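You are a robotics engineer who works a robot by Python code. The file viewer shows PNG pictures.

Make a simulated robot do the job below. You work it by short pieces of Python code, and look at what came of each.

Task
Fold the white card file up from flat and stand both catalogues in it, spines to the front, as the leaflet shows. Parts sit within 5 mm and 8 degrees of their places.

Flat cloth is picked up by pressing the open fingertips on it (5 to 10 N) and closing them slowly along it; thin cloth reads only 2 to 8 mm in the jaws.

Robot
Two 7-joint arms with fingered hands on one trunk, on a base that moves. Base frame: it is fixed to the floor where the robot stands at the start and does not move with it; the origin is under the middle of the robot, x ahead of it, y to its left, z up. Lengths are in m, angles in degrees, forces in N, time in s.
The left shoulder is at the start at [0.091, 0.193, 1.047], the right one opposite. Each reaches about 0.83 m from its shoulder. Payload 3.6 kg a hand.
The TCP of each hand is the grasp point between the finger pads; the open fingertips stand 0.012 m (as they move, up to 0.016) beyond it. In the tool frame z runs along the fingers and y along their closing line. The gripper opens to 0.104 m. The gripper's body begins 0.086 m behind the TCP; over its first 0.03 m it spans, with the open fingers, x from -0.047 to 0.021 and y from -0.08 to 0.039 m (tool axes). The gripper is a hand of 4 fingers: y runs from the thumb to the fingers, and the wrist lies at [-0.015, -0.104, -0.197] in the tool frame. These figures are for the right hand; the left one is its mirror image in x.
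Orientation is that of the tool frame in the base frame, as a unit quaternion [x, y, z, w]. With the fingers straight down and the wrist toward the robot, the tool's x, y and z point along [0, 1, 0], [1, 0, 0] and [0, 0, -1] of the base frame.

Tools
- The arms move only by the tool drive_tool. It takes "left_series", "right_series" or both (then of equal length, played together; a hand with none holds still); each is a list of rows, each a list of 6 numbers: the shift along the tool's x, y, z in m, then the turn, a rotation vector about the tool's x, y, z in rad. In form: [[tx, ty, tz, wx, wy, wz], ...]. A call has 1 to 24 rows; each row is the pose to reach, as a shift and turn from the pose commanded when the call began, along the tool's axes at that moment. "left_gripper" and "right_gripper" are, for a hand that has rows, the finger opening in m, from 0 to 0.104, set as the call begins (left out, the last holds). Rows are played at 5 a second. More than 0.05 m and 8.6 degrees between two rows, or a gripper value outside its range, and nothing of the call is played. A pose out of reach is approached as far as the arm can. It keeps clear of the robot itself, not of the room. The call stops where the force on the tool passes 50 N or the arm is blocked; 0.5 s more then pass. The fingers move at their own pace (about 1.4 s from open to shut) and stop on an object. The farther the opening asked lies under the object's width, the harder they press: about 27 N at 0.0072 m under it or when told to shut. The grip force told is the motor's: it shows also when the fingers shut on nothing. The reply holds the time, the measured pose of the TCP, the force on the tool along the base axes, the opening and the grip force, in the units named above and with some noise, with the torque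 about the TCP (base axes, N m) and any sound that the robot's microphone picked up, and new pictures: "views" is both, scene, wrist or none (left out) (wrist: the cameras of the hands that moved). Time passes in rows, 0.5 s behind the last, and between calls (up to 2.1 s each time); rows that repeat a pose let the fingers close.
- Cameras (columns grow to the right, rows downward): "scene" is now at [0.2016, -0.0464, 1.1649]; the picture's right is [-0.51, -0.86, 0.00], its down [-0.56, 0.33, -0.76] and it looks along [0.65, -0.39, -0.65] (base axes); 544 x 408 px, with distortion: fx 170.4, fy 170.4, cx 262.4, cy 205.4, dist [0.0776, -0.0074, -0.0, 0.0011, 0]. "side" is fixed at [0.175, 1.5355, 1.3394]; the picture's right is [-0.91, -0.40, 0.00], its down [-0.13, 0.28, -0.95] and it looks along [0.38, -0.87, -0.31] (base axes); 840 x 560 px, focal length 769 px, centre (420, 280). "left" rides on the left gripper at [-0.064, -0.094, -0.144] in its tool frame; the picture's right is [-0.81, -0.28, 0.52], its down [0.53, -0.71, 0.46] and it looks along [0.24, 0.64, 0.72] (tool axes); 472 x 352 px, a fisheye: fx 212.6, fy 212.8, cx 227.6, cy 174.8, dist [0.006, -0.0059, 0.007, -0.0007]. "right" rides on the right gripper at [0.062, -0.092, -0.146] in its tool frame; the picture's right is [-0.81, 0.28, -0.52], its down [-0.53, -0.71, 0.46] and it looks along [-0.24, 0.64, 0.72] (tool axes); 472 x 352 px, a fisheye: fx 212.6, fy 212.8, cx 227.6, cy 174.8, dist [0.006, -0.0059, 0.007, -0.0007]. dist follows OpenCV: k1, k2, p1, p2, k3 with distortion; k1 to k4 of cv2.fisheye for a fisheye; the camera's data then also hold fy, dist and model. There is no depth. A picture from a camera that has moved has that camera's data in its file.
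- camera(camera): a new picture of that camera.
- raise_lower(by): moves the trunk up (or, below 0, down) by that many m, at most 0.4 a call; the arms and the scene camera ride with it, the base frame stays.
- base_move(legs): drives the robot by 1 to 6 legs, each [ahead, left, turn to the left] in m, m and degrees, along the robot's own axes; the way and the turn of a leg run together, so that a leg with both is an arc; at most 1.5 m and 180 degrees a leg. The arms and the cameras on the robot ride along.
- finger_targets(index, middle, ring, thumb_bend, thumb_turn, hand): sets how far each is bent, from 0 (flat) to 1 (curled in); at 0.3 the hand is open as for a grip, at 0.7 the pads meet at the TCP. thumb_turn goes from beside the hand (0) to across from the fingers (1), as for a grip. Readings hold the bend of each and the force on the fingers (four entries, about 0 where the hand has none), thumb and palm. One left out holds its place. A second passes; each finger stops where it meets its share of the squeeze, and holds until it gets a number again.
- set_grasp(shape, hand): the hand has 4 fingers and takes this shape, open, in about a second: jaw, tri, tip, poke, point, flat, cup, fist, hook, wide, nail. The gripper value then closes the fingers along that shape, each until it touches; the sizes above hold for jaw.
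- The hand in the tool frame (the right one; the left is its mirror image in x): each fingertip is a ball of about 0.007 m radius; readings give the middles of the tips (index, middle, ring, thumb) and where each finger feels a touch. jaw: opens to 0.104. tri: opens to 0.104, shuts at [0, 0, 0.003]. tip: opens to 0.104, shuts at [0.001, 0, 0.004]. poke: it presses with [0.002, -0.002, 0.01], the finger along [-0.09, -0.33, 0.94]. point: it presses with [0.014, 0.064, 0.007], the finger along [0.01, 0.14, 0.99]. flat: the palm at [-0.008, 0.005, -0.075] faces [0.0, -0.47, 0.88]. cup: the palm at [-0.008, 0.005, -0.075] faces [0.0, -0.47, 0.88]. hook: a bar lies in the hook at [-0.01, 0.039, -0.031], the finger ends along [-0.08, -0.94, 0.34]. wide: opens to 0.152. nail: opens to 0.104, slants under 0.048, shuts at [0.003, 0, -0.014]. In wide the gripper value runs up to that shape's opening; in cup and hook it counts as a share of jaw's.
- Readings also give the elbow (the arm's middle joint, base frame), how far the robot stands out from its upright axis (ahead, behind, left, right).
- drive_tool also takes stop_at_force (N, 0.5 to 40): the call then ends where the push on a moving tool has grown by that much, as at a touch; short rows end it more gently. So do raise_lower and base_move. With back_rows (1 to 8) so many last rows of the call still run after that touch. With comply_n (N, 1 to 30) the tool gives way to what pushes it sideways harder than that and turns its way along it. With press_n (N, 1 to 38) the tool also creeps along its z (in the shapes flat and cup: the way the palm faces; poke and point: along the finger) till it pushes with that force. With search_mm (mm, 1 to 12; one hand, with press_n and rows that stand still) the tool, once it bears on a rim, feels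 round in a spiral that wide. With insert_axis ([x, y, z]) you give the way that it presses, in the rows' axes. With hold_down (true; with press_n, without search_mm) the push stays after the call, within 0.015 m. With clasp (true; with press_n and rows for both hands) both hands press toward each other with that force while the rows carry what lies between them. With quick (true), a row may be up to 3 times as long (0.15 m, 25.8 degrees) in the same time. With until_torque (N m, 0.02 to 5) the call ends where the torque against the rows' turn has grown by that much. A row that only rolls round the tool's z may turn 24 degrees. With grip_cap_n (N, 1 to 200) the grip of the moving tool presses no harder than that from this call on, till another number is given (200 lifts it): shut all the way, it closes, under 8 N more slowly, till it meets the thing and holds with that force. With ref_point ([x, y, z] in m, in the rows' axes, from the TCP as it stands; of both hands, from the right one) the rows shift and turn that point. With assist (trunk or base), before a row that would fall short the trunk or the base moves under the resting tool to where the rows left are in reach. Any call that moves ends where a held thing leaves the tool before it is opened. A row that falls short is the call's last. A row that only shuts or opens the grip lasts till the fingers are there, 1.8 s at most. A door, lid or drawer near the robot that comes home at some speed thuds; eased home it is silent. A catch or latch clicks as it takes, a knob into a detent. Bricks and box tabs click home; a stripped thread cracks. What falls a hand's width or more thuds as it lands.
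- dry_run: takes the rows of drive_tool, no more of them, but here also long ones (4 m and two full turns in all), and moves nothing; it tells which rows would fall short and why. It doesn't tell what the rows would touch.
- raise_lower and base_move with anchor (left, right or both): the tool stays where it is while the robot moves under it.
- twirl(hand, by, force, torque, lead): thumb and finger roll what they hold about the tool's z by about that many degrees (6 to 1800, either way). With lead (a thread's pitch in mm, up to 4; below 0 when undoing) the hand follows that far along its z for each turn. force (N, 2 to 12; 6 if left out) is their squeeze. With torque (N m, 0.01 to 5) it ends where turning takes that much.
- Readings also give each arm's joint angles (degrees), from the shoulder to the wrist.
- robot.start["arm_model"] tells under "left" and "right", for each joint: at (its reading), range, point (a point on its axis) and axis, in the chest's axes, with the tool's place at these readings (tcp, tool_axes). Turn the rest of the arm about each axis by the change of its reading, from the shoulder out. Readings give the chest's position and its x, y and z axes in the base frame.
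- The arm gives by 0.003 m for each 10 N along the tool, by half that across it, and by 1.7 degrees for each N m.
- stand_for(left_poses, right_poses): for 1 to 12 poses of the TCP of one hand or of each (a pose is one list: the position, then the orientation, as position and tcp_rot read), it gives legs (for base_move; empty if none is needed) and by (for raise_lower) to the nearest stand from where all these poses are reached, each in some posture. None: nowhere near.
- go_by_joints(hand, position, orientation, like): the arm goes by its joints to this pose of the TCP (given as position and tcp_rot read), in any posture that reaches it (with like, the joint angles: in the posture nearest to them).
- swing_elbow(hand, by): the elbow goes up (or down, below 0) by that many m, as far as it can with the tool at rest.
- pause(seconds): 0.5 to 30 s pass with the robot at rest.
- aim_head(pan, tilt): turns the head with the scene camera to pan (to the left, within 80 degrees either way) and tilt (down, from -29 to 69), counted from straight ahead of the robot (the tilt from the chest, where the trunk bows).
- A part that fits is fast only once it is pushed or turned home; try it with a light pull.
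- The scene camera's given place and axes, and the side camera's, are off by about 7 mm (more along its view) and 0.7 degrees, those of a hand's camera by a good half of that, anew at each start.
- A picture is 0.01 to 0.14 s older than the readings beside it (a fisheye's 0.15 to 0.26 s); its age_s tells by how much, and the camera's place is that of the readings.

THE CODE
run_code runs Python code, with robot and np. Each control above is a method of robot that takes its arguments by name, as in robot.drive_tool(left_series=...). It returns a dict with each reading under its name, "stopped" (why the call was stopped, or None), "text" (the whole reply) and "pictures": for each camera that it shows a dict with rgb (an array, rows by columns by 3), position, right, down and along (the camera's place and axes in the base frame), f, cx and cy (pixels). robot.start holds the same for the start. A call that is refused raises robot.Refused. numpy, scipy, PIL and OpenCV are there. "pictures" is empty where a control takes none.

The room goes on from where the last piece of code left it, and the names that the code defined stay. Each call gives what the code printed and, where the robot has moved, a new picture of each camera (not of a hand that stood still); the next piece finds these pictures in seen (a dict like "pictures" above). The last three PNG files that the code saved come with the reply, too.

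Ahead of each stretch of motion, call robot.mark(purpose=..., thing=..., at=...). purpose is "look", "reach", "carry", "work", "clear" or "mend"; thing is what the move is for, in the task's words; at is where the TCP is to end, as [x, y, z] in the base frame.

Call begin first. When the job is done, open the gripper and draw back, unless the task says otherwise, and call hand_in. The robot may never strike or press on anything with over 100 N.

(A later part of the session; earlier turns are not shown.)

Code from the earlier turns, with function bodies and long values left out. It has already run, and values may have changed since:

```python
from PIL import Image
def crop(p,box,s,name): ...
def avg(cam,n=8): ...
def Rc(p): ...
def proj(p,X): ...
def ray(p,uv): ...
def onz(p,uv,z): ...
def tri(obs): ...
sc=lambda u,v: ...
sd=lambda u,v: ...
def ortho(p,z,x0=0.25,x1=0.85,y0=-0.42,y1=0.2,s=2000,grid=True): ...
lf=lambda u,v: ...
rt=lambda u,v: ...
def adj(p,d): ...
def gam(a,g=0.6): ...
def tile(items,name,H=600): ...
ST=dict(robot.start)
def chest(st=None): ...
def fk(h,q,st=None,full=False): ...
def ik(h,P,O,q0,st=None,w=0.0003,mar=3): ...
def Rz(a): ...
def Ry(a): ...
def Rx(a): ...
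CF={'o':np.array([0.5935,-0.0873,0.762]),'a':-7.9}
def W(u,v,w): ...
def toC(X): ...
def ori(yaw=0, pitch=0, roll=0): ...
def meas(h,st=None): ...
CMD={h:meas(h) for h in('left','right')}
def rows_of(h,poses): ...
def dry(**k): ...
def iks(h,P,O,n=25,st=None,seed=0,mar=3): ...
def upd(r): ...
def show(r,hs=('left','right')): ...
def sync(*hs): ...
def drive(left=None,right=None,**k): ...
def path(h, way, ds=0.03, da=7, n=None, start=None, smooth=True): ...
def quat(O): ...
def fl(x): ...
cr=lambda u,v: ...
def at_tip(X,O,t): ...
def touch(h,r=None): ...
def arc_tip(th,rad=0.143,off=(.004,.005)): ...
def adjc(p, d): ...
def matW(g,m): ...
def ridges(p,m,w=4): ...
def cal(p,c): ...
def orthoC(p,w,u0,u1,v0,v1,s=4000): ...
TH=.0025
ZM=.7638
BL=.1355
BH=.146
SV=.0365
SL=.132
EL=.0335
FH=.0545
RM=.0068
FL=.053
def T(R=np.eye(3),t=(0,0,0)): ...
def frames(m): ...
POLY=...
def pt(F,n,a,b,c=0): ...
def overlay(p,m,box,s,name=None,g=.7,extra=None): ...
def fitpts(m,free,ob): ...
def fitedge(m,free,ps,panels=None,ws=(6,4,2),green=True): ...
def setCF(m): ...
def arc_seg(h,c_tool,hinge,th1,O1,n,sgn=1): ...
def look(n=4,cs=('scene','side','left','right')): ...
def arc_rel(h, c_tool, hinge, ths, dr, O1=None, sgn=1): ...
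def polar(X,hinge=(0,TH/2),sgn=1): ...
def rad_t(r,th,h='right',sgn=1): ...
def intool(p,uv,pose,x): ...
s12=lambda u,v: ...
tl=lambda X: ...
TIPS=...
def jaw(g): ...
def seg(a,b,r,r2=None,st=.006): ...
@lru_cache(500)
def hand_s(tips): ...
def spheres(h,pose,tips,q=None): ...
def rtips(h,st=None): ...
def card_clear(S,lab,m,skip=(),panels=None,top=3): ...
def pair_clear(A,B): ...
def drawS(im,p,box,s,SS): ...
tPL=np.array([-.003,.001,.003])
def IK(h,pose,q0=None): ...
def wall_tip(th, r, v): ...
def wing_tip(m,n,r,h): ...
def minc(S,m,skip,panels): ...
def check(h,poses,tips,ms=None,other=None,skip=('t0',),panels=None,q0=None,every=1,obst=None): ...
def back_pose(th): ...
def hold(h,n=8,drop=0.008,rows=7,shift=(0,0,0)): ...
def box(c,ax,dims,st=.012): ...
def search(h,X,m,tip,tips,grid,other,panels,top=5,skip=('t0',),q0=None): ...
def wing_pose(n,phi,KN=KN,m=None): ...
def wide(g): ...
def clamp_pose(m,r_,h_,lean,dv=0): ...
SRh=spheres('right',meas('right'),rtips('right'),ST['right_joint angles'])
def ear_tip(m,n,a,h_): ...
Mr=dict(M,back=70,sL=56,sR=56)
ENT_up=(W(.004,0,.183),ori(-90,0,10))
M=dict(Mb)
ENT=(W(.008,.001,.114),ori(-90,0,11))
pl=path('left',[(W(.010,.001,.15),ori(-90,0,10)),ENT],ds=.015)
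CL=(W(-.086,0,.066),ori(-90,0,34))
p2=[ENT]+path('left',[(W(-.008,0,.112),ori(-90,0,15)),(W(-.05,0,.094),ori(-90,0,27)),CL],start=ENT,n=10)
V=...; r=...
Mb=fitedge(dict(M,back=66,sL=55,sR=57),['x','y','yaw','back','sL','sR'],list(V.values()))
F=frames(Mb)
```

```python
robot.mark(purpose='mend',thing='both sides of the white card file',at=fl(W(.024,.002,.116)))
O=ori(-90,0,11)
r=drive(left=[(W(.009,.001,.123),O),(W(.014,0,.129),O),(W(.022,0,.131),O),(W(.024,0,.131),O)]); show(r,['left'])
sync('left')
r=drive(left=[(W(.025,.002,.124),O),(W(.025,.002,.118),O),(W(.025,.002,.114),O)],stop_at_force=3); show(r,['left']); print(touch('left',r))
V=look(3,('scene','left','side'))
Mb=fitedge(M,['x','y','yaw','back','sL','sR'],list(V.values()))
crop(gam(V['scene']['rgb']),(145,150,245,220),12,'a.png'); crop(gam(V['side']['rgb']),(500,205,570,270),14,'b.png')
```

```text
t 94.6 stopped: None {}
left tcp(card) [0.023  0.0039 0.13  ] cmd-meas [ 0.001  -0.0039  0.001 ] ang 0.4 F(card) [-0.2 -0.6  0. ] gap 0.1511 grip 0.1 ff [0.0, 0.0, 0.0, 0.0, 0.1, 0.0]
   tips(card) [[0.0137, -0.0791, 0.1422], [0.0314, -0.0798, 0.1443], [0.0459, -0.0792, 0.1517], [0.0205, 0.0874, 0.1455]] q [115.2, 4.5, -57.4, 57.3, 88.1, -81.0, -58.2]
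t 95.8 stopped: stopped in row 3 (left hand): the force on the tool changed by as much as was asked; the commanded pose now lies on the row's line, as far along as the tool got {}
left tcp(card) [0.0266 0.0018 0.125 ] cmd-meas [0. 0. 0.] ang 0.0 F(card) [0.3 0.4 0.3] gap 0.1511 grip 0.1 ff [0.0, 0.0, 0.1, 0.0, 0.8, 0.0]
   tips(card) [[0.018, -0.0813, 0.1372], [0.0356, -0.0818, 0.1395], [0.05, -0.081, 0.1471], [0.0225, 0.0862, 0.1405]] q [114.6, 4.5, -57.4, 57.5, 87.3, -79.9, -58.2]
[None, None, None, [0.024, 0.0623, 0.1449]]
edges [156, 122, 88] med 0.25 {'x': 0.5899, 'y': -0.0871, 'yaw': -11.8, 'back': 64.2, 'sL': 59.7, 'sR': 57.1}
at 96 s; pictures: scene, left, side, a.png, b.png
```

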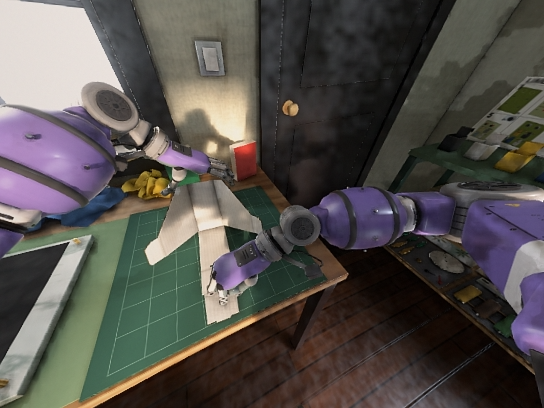

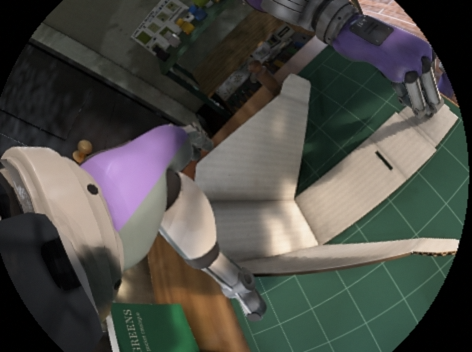

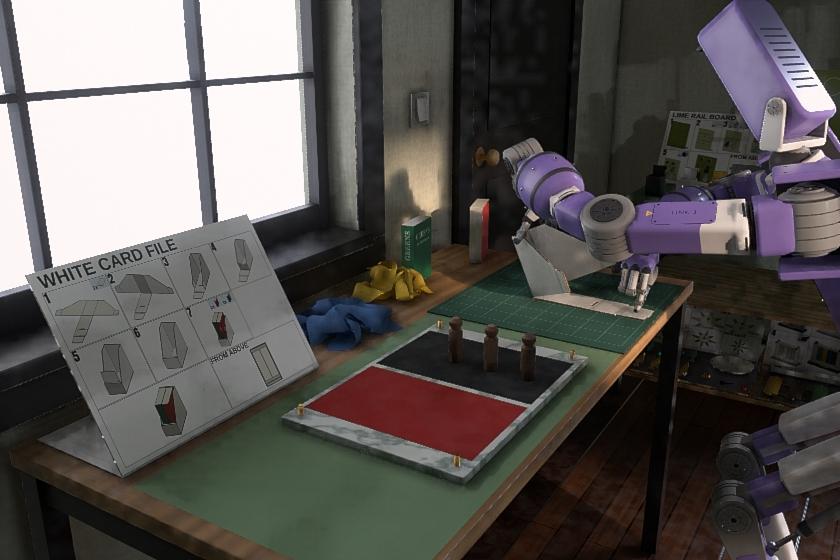

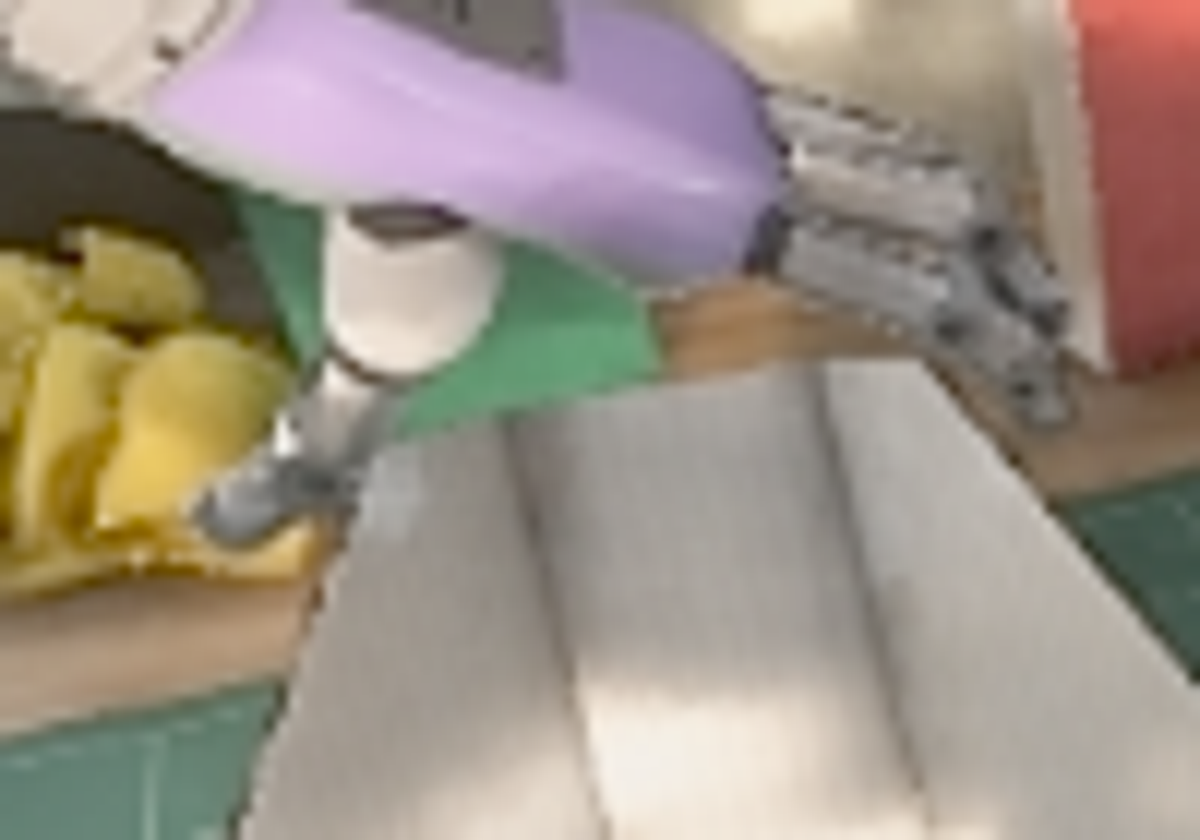

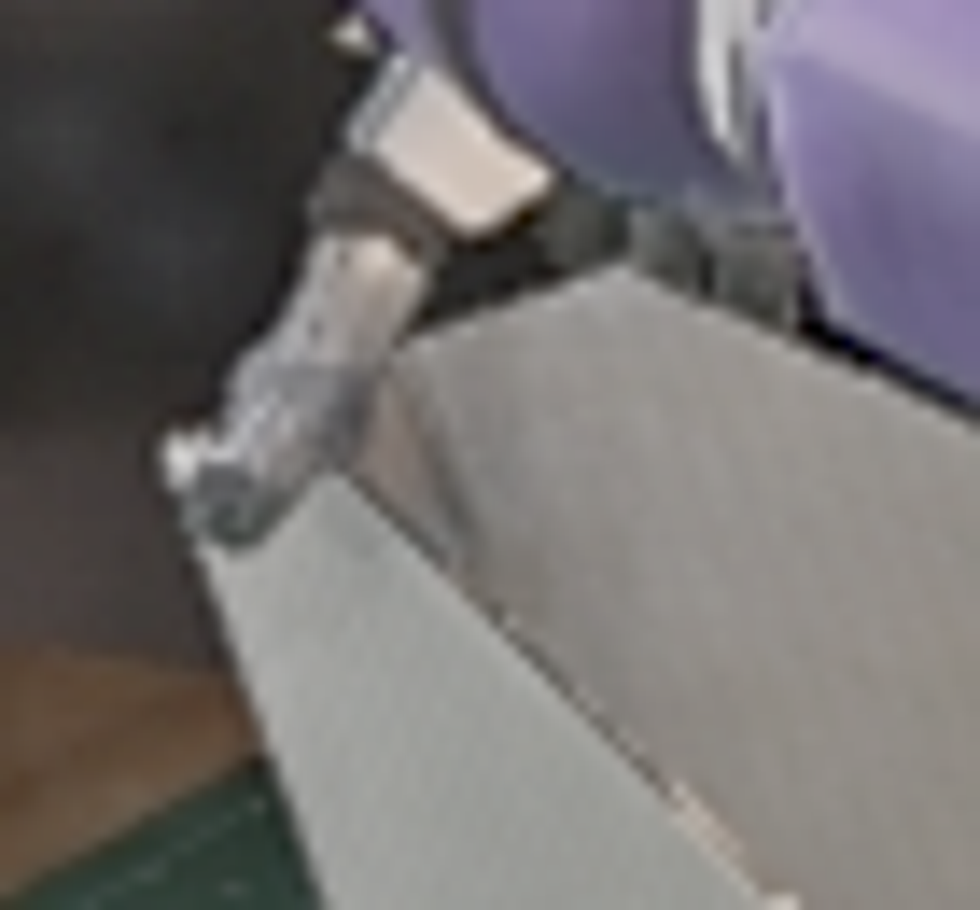

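```python
O=CMD['left'][1]
p2=[(W(.026,.006,.126),O),(W(.025,.006,.124),O),(W(.024,.004,.122),O),(W(.021,.002,.121),O),(W(.016,.001,.121),ori(-90,0,12)),(W(.008,0,.121),ori(-90,0,14)),(W(-.002,0,.121),ori(-90,0,17))]
robot.mark(purpose='work',thing='close both sides and stand the back upright',at=fl(CL[0]))
r=drive(left=p2,left_gripper=.078); show(r,['left']); print(touch('left',r),r['left_fingertips'])
V=look(3,('scene','left','side'))
Mb=fitedge(dict(M,back=78,sL=87,sR=87),['back','sL','sR'],list(V.values()),panels=['sL','sR','eL','eR'])
overlay(V['side'],Mb,(470,160,660,340),6,'a.png'); overlay(V['scene'],Mb,(110,120,310,340),5,'b.png'); overlay(V['left'],Mb,(70,0,472,352),3,'c.png');
```

```text
t 97.8 stopped: None {}
left tcp(card) [-0.0032 -0.0003  0.1203] cmd-meas [0.0012 0.0003 0.0007] ang 0.4 F(card) [ 0.3 -0.1  0.9] gap 0.0568 grip 10.8 ff [1.8, 4.7, 0.1, 0.0, 6.0, 0.1]
   tips(card) [[-0.0077, -0.0313, 0.1127], [0.0087, -0.0333, 0.1202], [0.0222, -0.0403, 0.1288], [-0.0015, 0.0351, 0.1165]] q [109.5, 11.5, -57.8, 76.4, 82.8, -76.0, -50.5]
[[-0.0059, -0.0258, 0.1118], [0.0103, -0.0292, 0.1203], None, [0.0016, 0.0315, 0.1155]] [[-0.0065, 0.031, 0.0061], [0.0113, 0.033, 0.0036], [0.0267, 0.04, -0.0008], [0.0005, -0.0354, 0.004]]
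edges [21, 22, 14] med 0.47 {'back': 75.4, 'sL': 85.1, 'sR': 92.0}
at 98 s; pictures: scene, left, side, a.png, b.png, c.png
```

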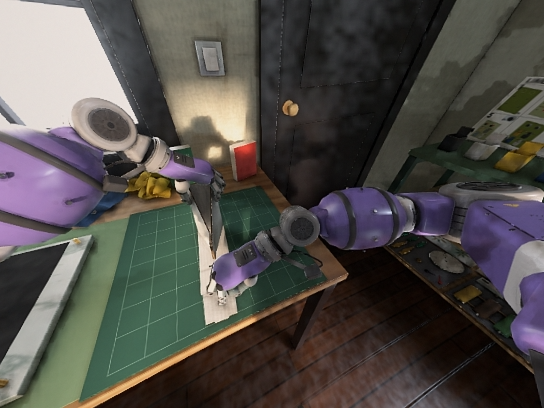

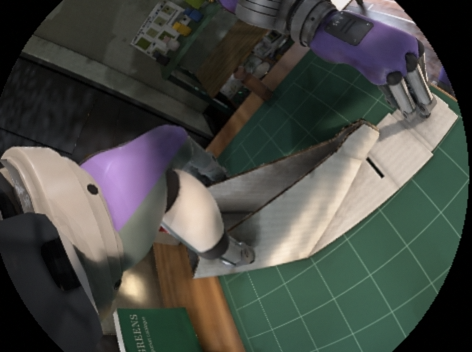

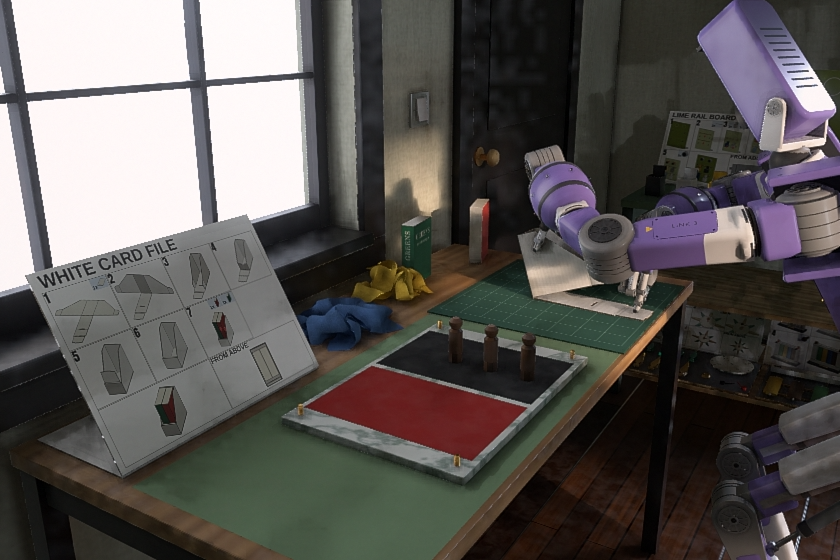

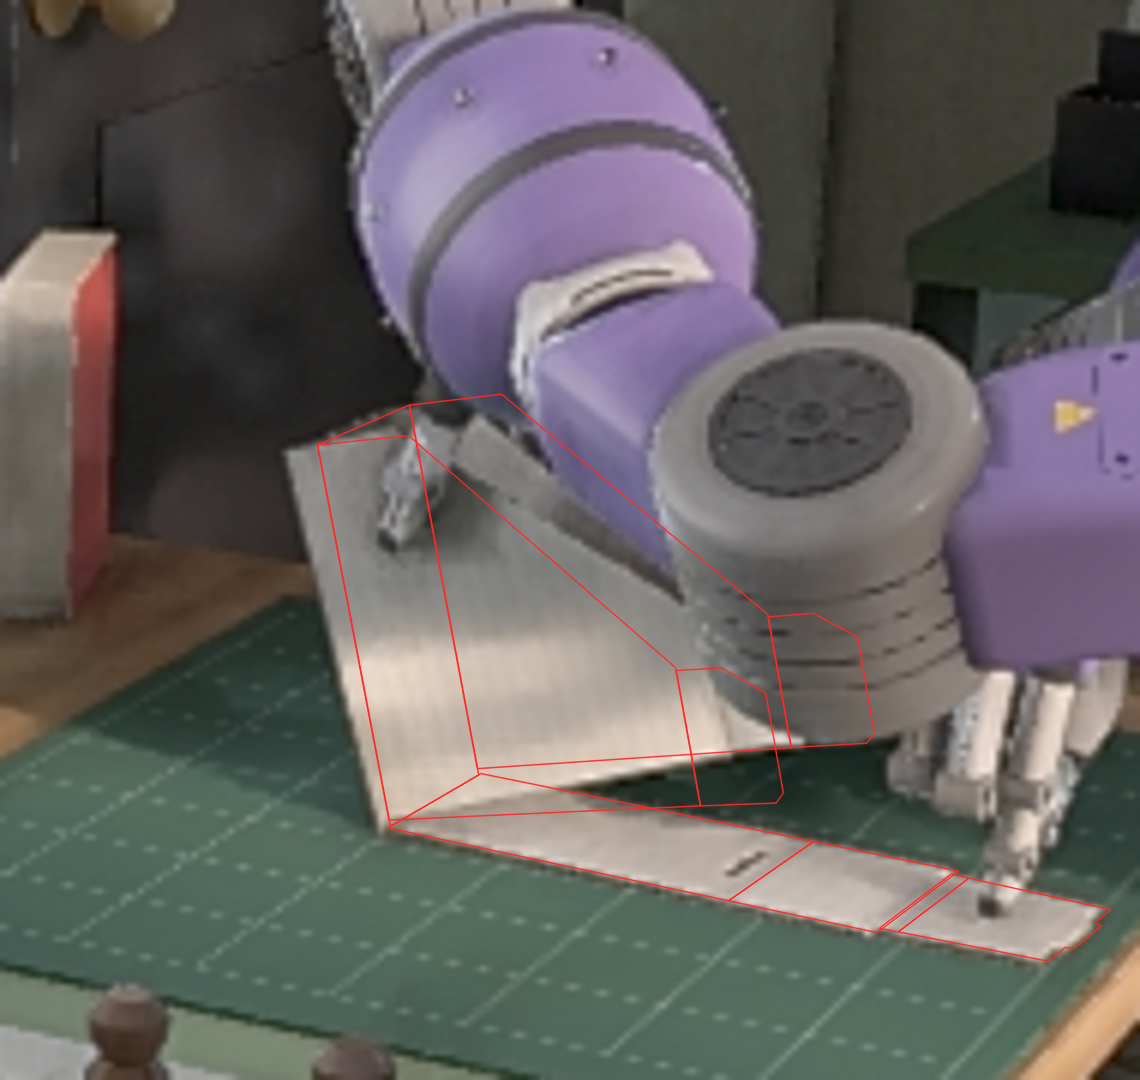

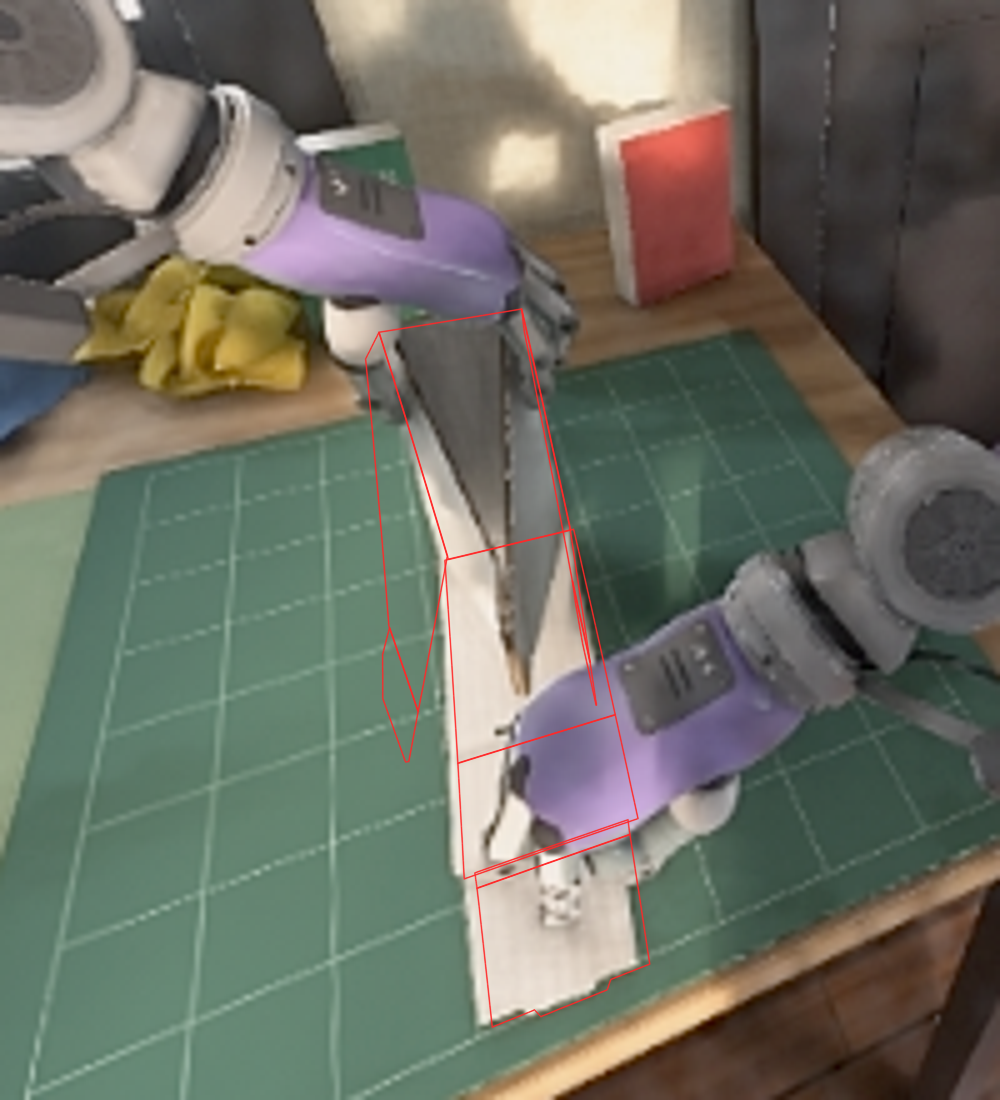

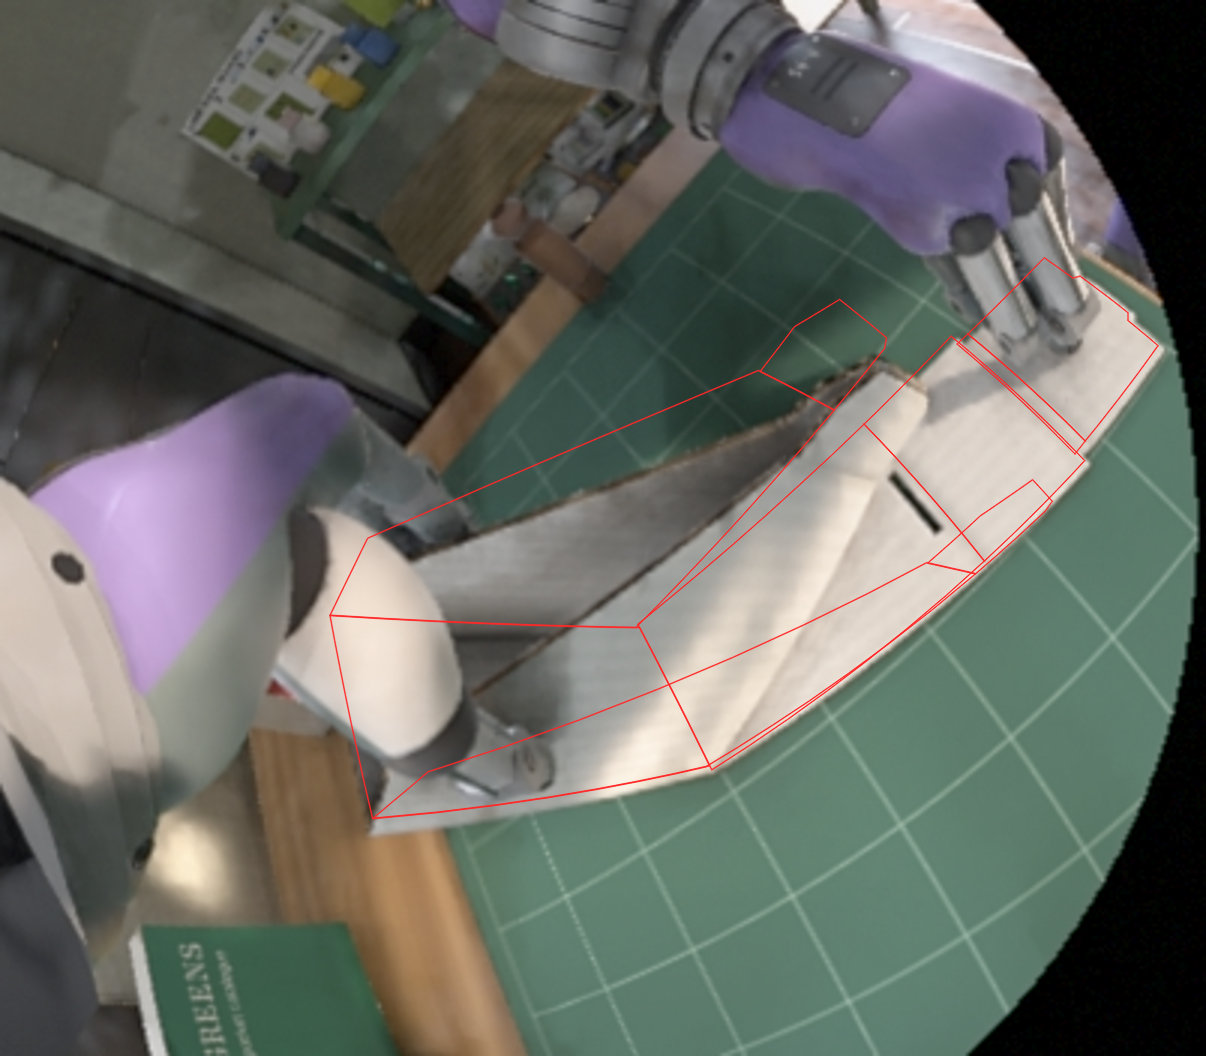

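```python
import inspect
import io,contextlib
s=''
for f in [drive, path]:
    s+=inspect.getsource(f)+'\n'
print(s)
print(POLY, TH,BL,BH,SV,SL,EL,FH,RM,FL,ZM)
print(TIPS)
```

```text
{'base': [(0, 0.0385), (-0.1355, 0.0385), (-0.1355, -0.0385), (0, -0.0385)], 'back': [(0, 0.0365), (0.146, 0.0365), (0.146, -0.0365), (0, -0.0365)], 'front': [(0, 0.0385), (-0.0555, 0.0385), (-0.0555, -0.0385), (0, -0.0385)], 'rim': [(0, 0.034), (-0.0068, 0.0335), (-0.0068, -0.0335), (0, -0.034)], 'flap': [(0, 0.0335), (-0.053, 0.031), (-0.053, 0.015), (-0.056, 0.013), (-0.056, -0.013), (-0.053, -0.015), (-0.053, -0.031), (0, -0.0335)], 'sL': [(0.0025, 0), (0.0035, 0.132), (0.054, 0.132), (0.146, 0.04), (0.146, 0)], 'eL': [(0.0035, 0), (0.0035, 0.03), (0.007, 0.0335), (0.043, 0.0335), (0.053, 0.018), (0.053, 0)], 'sR': [(0.0025, 0), (0.0035, -0.132), (0.054, -0.132), (0.146, -0.04), (0.146, 0)], 'eR': [(0.0035, 0), (0.0035, -0.03), (0.007, -0.0335), (0.043, -0.0335), (0.053, -0.018), (0.053, 0)]} 0.0025 0.1355 0.146 0.0365 0.132 0.0335 0.0545 0.0068 0.053 0.7638
{'open': [[0.006, 0.059, 0.003], [-0.011, 0.059, 0.004], [-0.028, 0.06, 0], [0, -0.059, 0.002]], 'shut': [[0.006, 0.007, 0.004], [-0.011, 0.007, 0.004], [-0.027, 0.008, 0], [0, -0.008, 0.003]], 'poke': [[0.003, 0.001, 0.003], [-0.009, -0.0036, -0.047], [-0.025, -0.007, -0.055], [0.006, -0.003, -0.041]], 'nailA': [[0.002, 0.0217, -0.014], [-0.009, -0.004, -0.047], [-0.025, -0.007, -0.055], [0.065, -0.0155, -0.041]]}
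at 98 s; pictures: none, as the robot has not moved
```

```python
P=look(6)
Image.fromarray(gam(P['left']['rgb'],.8)).resize((944,704),Image.BICUBIC).save('a.png')
Image.fromarray(gam(P['right']['rgb'],.8)).resize((944,704),Image.BICUBIC).save('b.png')
c=proj(P['side'],[W(-.08,0,.06)])[0]; print(c)
im1=overlay(P['side'],None,(int(c[0])-110,int(c[1])-100,int(c[0])+110,int(c[1])+60),4)
c=proj(P['scene'],[W(-.08,0,.06)])[0]; print(c)
im2=overlay(P['scene'],None,(int(c[0])-60,int(c[1])-80,int(c[0])+60,int(c[1])+80),4)
Image.fromarray(np.hstack([im1,im2])).save('c.png')
print({k:v for k,v in ST.items() if k.startswith('left')})
```

```text
[576.1085 274.3681]
[210.5101 235.336 ]
{'left_position': [0.5876, -0.0878, 0.8841], 'left_tcp_rot': [0.984, -0.101, 0.144, 0.016], 'left_ft_force': [0.3, -0.2, 0.9], 'left_ft_torque': [0.05, -0.04, 0.0], 'left_finger_gap': 0.0568, 'left_gripper_force': 10.8, 'left_shape': 'wide', 'left_bend': [0.49, 0.5, 0.45, 0.4, 1.0], 'left_finger forces': [1.8, 4.7, 0.1, 0.0, 6.0, 0.1], 'left_fingertips': [[-0.0065, 0.031, 0.0061], [0.0113, 0.033, 0.0036], [0.0267, 0.04, -0.0008], [0.0005, -0.0354, 0.004]], 'left_joint angles': [109.5, 11.5, -57.8, 76.4, 82.8, -76.0, -50.5], 'left_elbow': [0.3946, 0.23, 0.9764], "left joints allow a turn about the tool's z of": [60.0, -130.0], 'left_mean force': [-0.07, 0.12, 0.0], 'left_still pressing with': 15, 'left_touch': [[-0.0051, 0.0255, 0.0074], [0.0129, 0.0289, 0.0039], None, [0.0032, -0.0318, 0.0059]]}
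at 98 s; pictures: a.png, b.png, c.png
```

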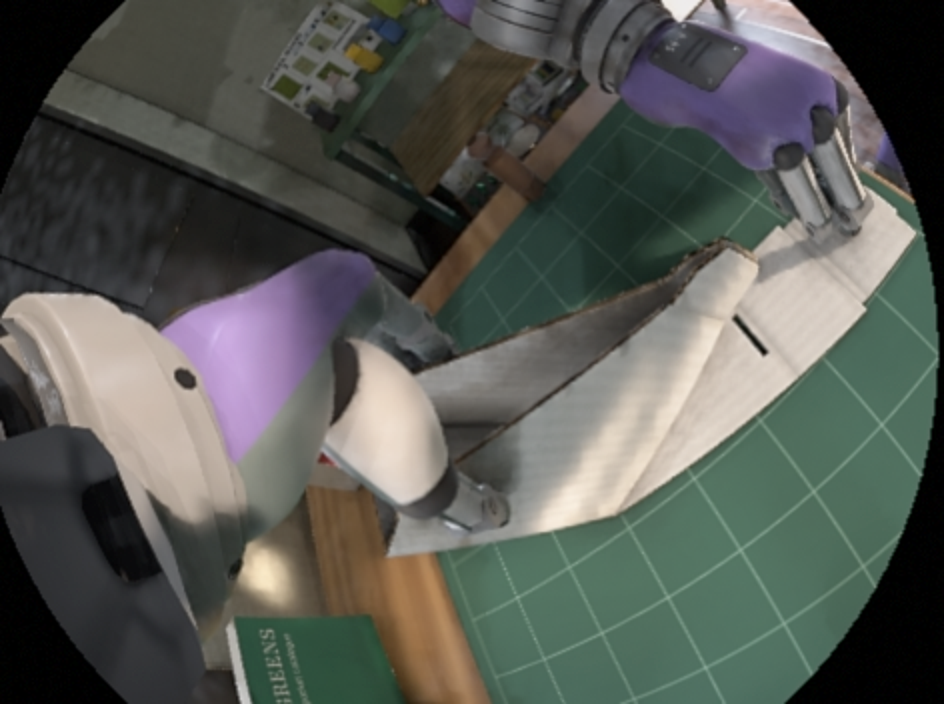

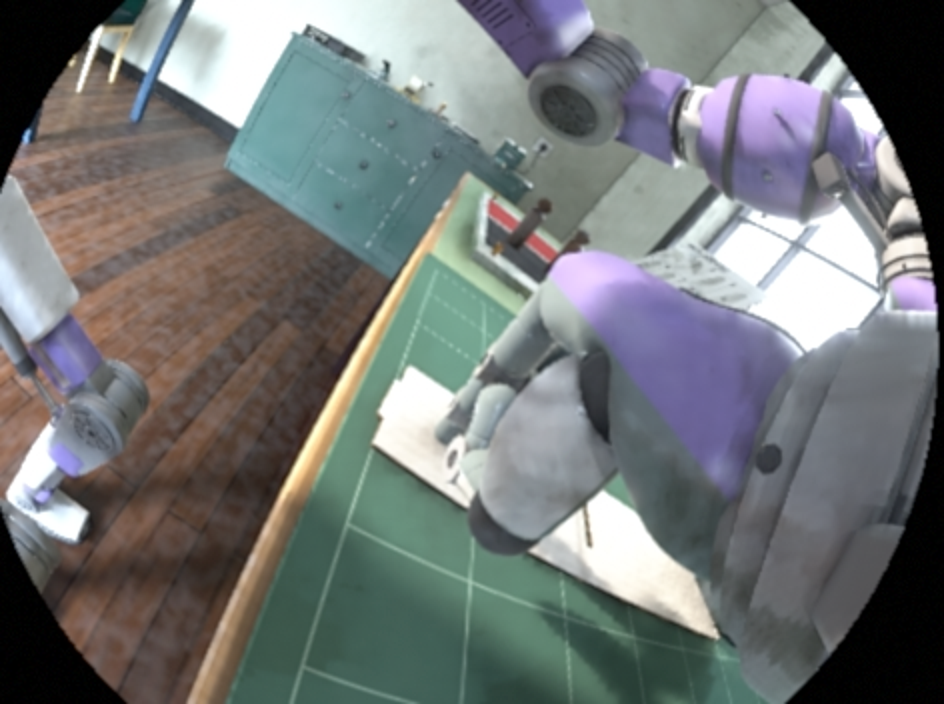

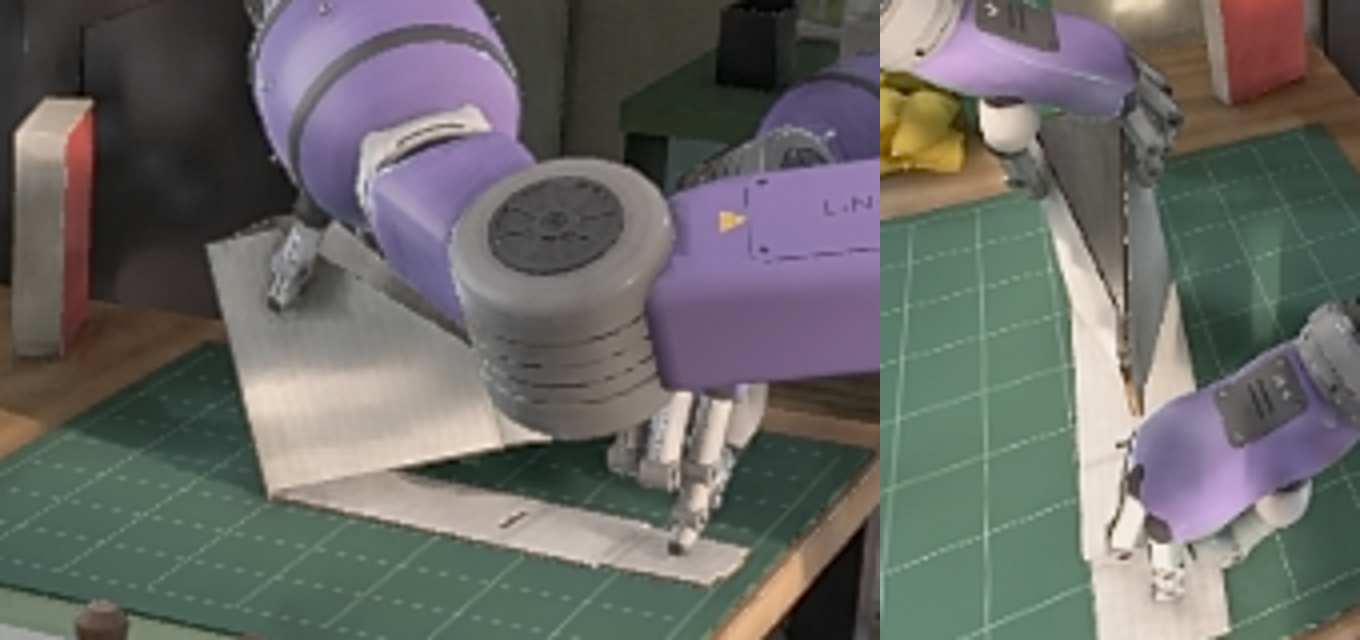

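```python
print({k:v for k,v in robot.start.items() if k.startswith('left') and ('bend' in k or 'tip' in k or 'gap' in k)})
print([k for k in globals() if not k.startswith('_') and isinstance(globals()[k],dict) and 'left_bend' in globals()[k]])
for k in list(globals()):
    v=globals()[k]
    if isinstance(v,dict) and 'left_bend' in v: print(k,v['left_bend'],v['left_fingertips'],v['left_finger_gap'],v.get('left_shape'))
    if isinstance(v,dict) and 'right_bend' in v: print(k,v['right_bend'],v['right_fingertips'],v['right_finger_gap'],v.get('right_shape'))
Mb=dict(M,sL=104,sR=104,eL=-12,eR=-12)
Mb=fitedge(Mb,['x','y','yaw'],[P['left'],P['right'],P['scene'],P['side']],['base','front','flap'])
Mb=fitedge(Mb,['back','sL'],[P['left'],P['side']],['sL'])
overlay(P['left'],Mb,(150,60,472,352),3.5,'a.png');
print(CF, toC(CL[0]))
```

```text
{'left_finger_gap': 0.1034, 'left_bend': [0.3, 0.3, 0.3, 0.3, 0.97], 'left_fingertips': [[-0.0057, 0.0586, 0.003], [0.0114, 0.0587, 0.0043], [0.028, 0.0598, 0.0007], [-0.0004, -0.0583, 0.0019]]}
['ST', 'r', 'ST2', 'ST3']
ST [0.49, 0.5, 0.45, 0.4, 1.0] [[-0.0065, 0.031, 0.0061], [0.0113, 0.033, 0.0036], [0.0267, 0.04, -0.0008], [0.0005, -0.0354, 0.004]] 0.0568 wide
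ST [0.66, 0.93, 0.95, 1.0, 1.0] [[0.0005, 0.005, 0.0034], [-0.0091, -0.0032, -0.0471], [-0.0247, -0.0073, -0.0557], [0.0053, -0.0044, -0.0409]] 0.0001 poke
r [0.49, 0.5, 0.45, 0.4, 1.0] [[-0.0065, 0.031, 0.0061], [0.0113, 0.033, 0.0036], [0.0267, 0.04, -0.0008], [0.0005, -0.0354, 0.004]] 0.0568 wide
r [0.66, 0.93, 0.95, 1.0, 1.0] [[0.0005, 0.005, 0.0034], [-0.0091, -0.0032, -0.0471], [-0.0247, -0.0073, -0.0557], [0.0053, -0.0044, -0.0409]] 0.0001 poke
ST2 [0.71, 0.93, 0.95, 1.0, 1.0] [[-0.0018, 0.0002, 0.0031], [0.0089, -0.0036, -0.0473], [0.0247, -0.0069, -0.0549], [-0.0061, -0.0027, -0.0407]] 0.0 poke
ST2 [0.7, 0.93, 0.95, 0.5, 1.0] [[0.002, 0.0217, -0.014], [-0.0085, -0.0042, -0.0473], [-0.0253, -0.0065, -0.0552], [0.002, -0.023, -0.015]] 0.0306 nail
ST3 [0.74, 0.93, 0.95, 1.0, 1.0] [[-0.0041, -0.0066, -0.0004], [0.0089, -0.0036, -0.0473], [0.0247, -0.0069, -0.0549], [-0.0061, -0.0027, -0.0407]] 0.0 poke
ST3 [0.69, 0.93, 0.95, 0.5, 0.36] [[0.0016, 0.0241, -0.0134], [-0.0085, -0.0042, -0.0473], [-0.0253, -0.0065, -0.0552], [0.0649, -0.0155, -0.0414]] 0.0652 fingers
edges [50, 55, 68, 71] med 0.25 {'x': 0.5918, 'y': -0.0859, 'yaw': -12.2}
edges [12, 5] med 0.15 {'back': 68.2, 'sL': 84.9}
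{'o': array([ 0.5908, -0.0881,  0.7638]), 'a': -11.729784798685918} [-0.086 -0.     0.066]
at 98 s; pictures: a.png
```

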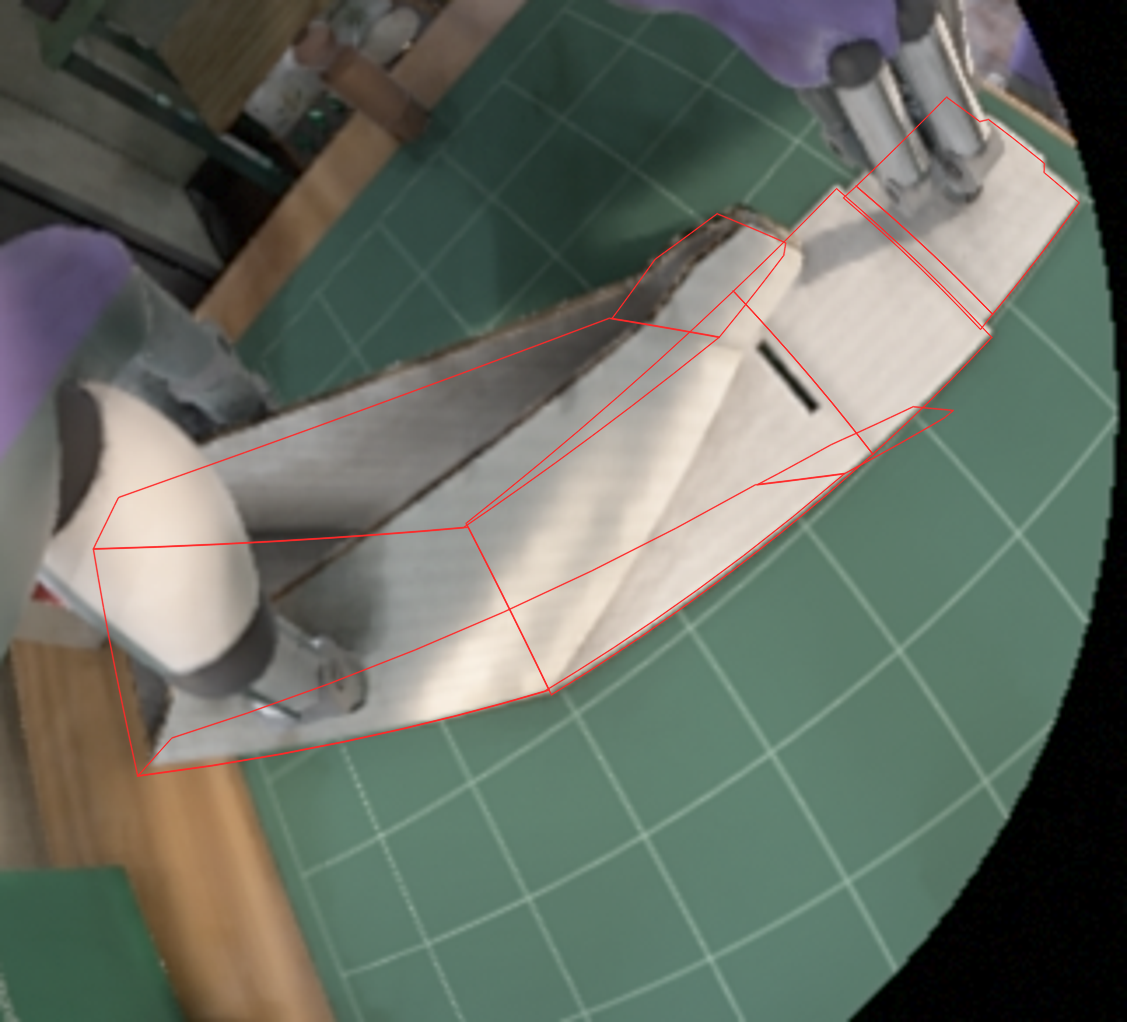

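```python
M=dict(Mb,sL=106,sR=105); setCF(M)
robot.mark(purpose='mend',thing='card file sides',at=fl(CMD['left'][0]))
r=upd(robot.finger_targets(index=.41,middle=.41,ring=.41,thumb_bend=.37,hand='left')); show(r,('left',)); print(r['left_bend'],r['left_fingertips'],touch('left'))
print(r['text'][-900:])
```

```text
t 98.9 stopped: None {}
left tcp(card) [-0.0031 -0.0015  0.1202] cmd-meas [ 0.0006 -0.0009  0.0008] ang 0.4 F(card) [-0.2  1.3  0.8] gap 0.0645 grip 1.9 ff [1.1, 0.1, 0.0, 0.0, 2.2, 0.0]
   tips(card) [[-0.0066, -0.0438, 0.1131], [0.0092, -0.0471, 0.1193], [0.0241, -0.0464, 0.1284], [0.0021, 0.0353, 0.1149]] q [109.5, 11.6, -57.7, 76.4, 82.9, -76.0, -50.5]
[0.41, 0.39, 0.41, 0.34, 1.0] [[-0.0057, 0.0423, 0.0059], [0.0112, 0.0457, 0.0045], [0.0281, 0.0451, 0.0001], [0.0038, -0.0368, 0.0065]] [[-0.0157, -0.0365, 0.1399], None, None, [0.0032, 0.03, 0.1151]]
, 0.98, 0.189, 0.014]
right_ft_force: [-1.5, -1.7, 21.9]
right_mean force: [-2.08, -2.93, 21.91]
right_still pressing with: 22
right_ft_torque: [0.26, 0.05, 0.05]
right_finger_gap: 0.0001
right_gripper_force: 0.0
right_shape: poke
right_bend: [0.67, 0.93, 0.95, 1.0, 1.0]
right_finger forces: [22.3, 0.0, 0.0, 0.1, 0.0, 0.0]
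right_fingertips: [[0.0025, 0.004, 0.0036], [-0.0091, -0.0032, -0.0471], [-0.0247, -0.0073, -0.0557], [0.0053, -0.0044, -0.0409]]
right_touch: [[0.0045, 0.0069, 0.0101], -, -, -]
right_joint angles: [88.1, 65.2, -75.4, 129.9, 98.4, -31.6, -39.2]
right_elbow: [0.222, -0.4623, 0.9542]
trunk travel left (down, up): [-0.274, 0.263]
robot x, y, heading: [-0.0017, -0.0027, -0.2]
stands out: [0.624, 0.289, 0.307, 0.53]
chest position: [0.0729, -0.0002, 1.0573]
chest axes: [[0.8141, 0.0, -0.5807], [-0.0001, 1.0, -0.0001], [0.5807, 0.0001, 0.8141]]
head pan, tilt: [-30.8, 40.7]
at 99 s; pictures: scene, side
```

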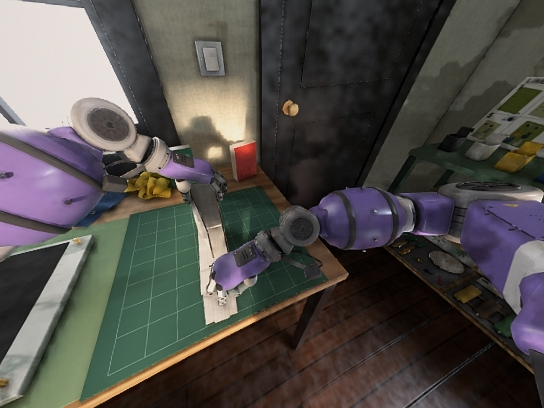

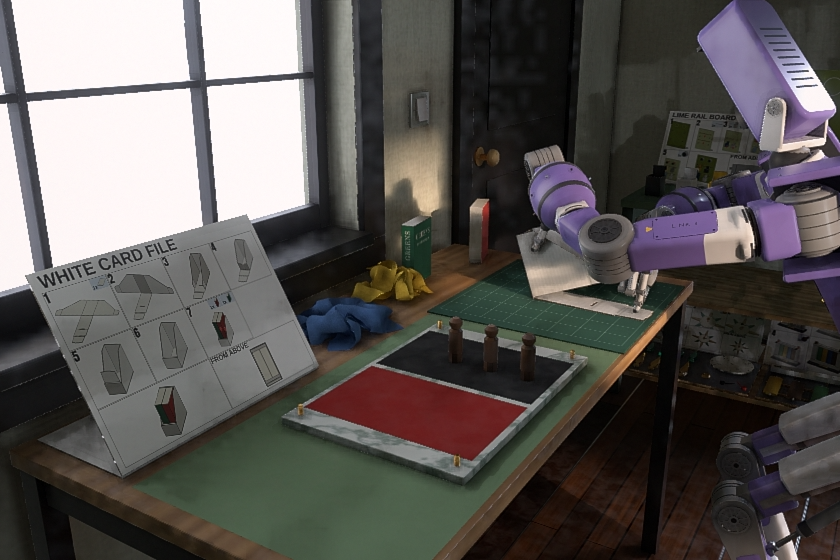

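```python
r=upd(robot.finger_targets(index=.395,middle=.395,ring=.40,thumb_bend=.29,hand='left')); show(r,('left',)); print(r['left_bend'],r['left_fingertips'],touch('left'))
P=look(4)
Image.fromarray(gam(P['left']['rgb'],.8)).resize((944,704),Image.BICUBIC).save('a.png')
```

```text
t 99.9 stopped: None {}
left tcp(card) [-0.0032 -0.002   0.1204] cmd-meas [ 0.0007 -0.0004  0.0006] ang 0.4 F(card) [0.3 0.1 0.9] gap 0.0831 grip 0.4 ff [0.6, 0.0, 0.1, 0.0, 1.1, 0.1]
   tips(card) [[-0.0067, -0.0482, 0.1137], [0.0094, -0.0492, 0.1202], [0.0241, -0.0485, 0.1294], [0.0058, 0.0495, 0.1194]] q [109.5, 11.5, -57.8, 76.4, 82.9, -76.0, -50.5]
[0.39, 0.39, 0.4, 0.34, 1.0] [[-0.0056, 0.0461, 0.0055], [0.0116, 0.0473, 0.0039], [0.0284, 0.0467, -0.0007], [0.0087, -0.0515, 0.0034]] [[-0.0172, -0.0397, 0.139], None, None, [-0.0063, 0.0368, 0.1432]]
at 100 s; pictures: scene, left, side, a.png
```

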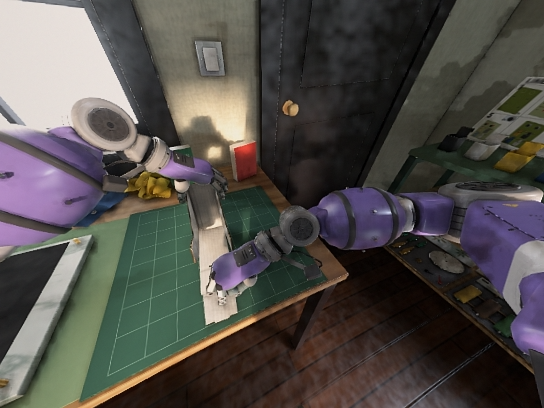

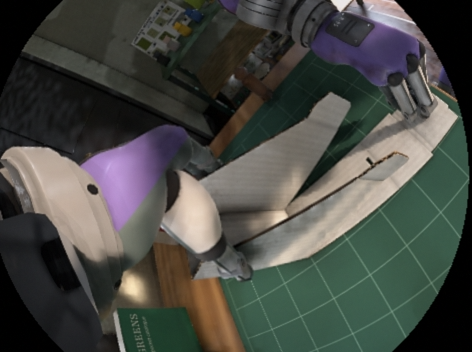

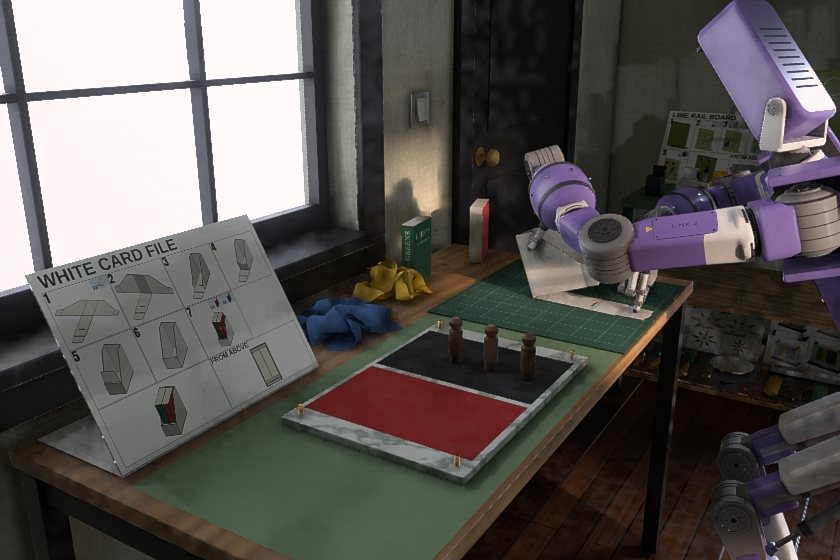

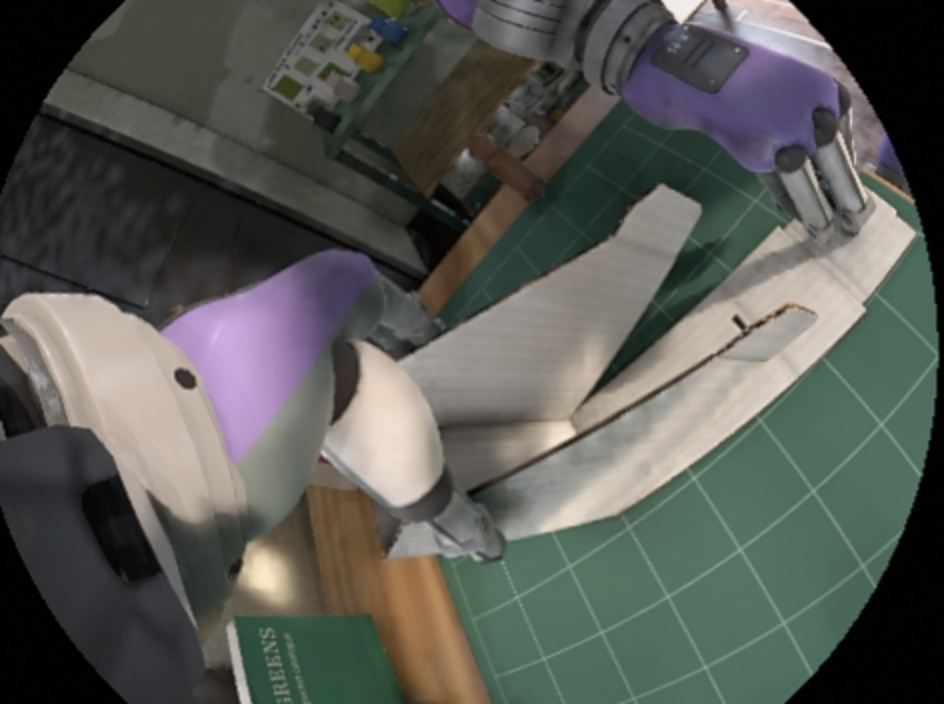

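```python
Mb=dict(M,back=68,sL=91,sR=88,eL=0,eR=0)
Mb=fitedge(Mb,['back','sL','sR'],[P['left'],P['side'],P['scene']],['sL','sR','eL','eR'])
overlay(P['left'],Mb,(150,60,472,352),3.5,'a.png');
def onwall(r_,h_,b,v=0):
    b=np.radians(b); return W(h_*np.cos(b)-r_*np.sin(b),v,.00125+h_*np.sin(b)+r_*np.cos(b))
c=toC(CMD['left'][0]); b0=np.radians(Mb['back']); r0=-c[0]*np.sin(b0)+(c[2]-.00125)*np.cos(b0); h0=c[0]*np.cos(b0)+(c[2]-.00125)*np.sin(b0); print(r0,h0)
vv=-.0007
way=[(onwall(r0,h0,76,vv),ori(-90,0,22)),(onwall(r0,h0,84,vv),ori(-90,0,27)),(onwall(r0+.006,h0-.007,90,vv),ori(-90,0,31)),(onwall(.070,.084,91,vv),ori(-90,0,33)),(W(-.086,vv,.067),ori(-90,0,34))]
ps=path('left',way,ds=.013,da=4); print(len(ps))
SR=spheres('right',meas('right'),np.array(ST['right_fingertips']),np.array(ST['right_joint angles']))
check('left',ps,rtips('left'),ms=dict(Mb,back=91,sL=90,sR=90),other=SR,panels=['base','back'],every=2)
for b in(70,80,91): print(card_clear(*SR,dict(Mb,back=b,sL=90,sR=90),panels=['eL','eR']))
dry(left=ps);
```

```text
edges [46, 11, 35] med 0.26 {'back': 69.9, 'sL': 92.7, 'sR': 86.5}
0.043427641787420604 0.11162557699506419
9
0 OK [108  14 -58  83  80 -74 -49] [('back', (4, 't1')), ('base', (112, 't1'))] (137, 'f0', 'palm') 141
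2 OK [104  20 -59  97  73 -70 -44] [('back', (5, 't2')), ('base', (108, 't3'))] (108, 'palm', 'palm') 119
4 OK [100  23 -60 105  68 -67 -41] [('back', (22, 't2')), ('base', (95, 't3'))] (80, 'palm', 'palm') 108
6 OK [ 97  25 -61 110  64 -65 -39] [('back', (39, 't2')), ('base', (79, 't3'))] (54, 'palm', 'palm') 104
8 OK [ 94  27 -62 115  59 -64 -37] [('back', (55, 't2')), ('base', (61, 't3'))] (29, 'palm', 'palm') 103
[('mat', (1, 't0')), ('eR', (26, 'palm')), ('eL', (40, 'f2'))]
[('mat', (1, 't0')), ('eR', (23, 'palm')), ('eL', (35, 'f2'))]
[('mat', (1, 't0')), ('eR', (19, 'f2')), ('eL', (32, 'f2'))]
every row is in reach
left fingertips at the last pose, as now bent (base frame): [[0.494, -0.114, 0.824], [0.507, -0.118, 0.834], [0.519, -0.12, 0.847], [0.525, -0.021, 0.832]]
at 100 s; pictures: scene, side, a.png
```

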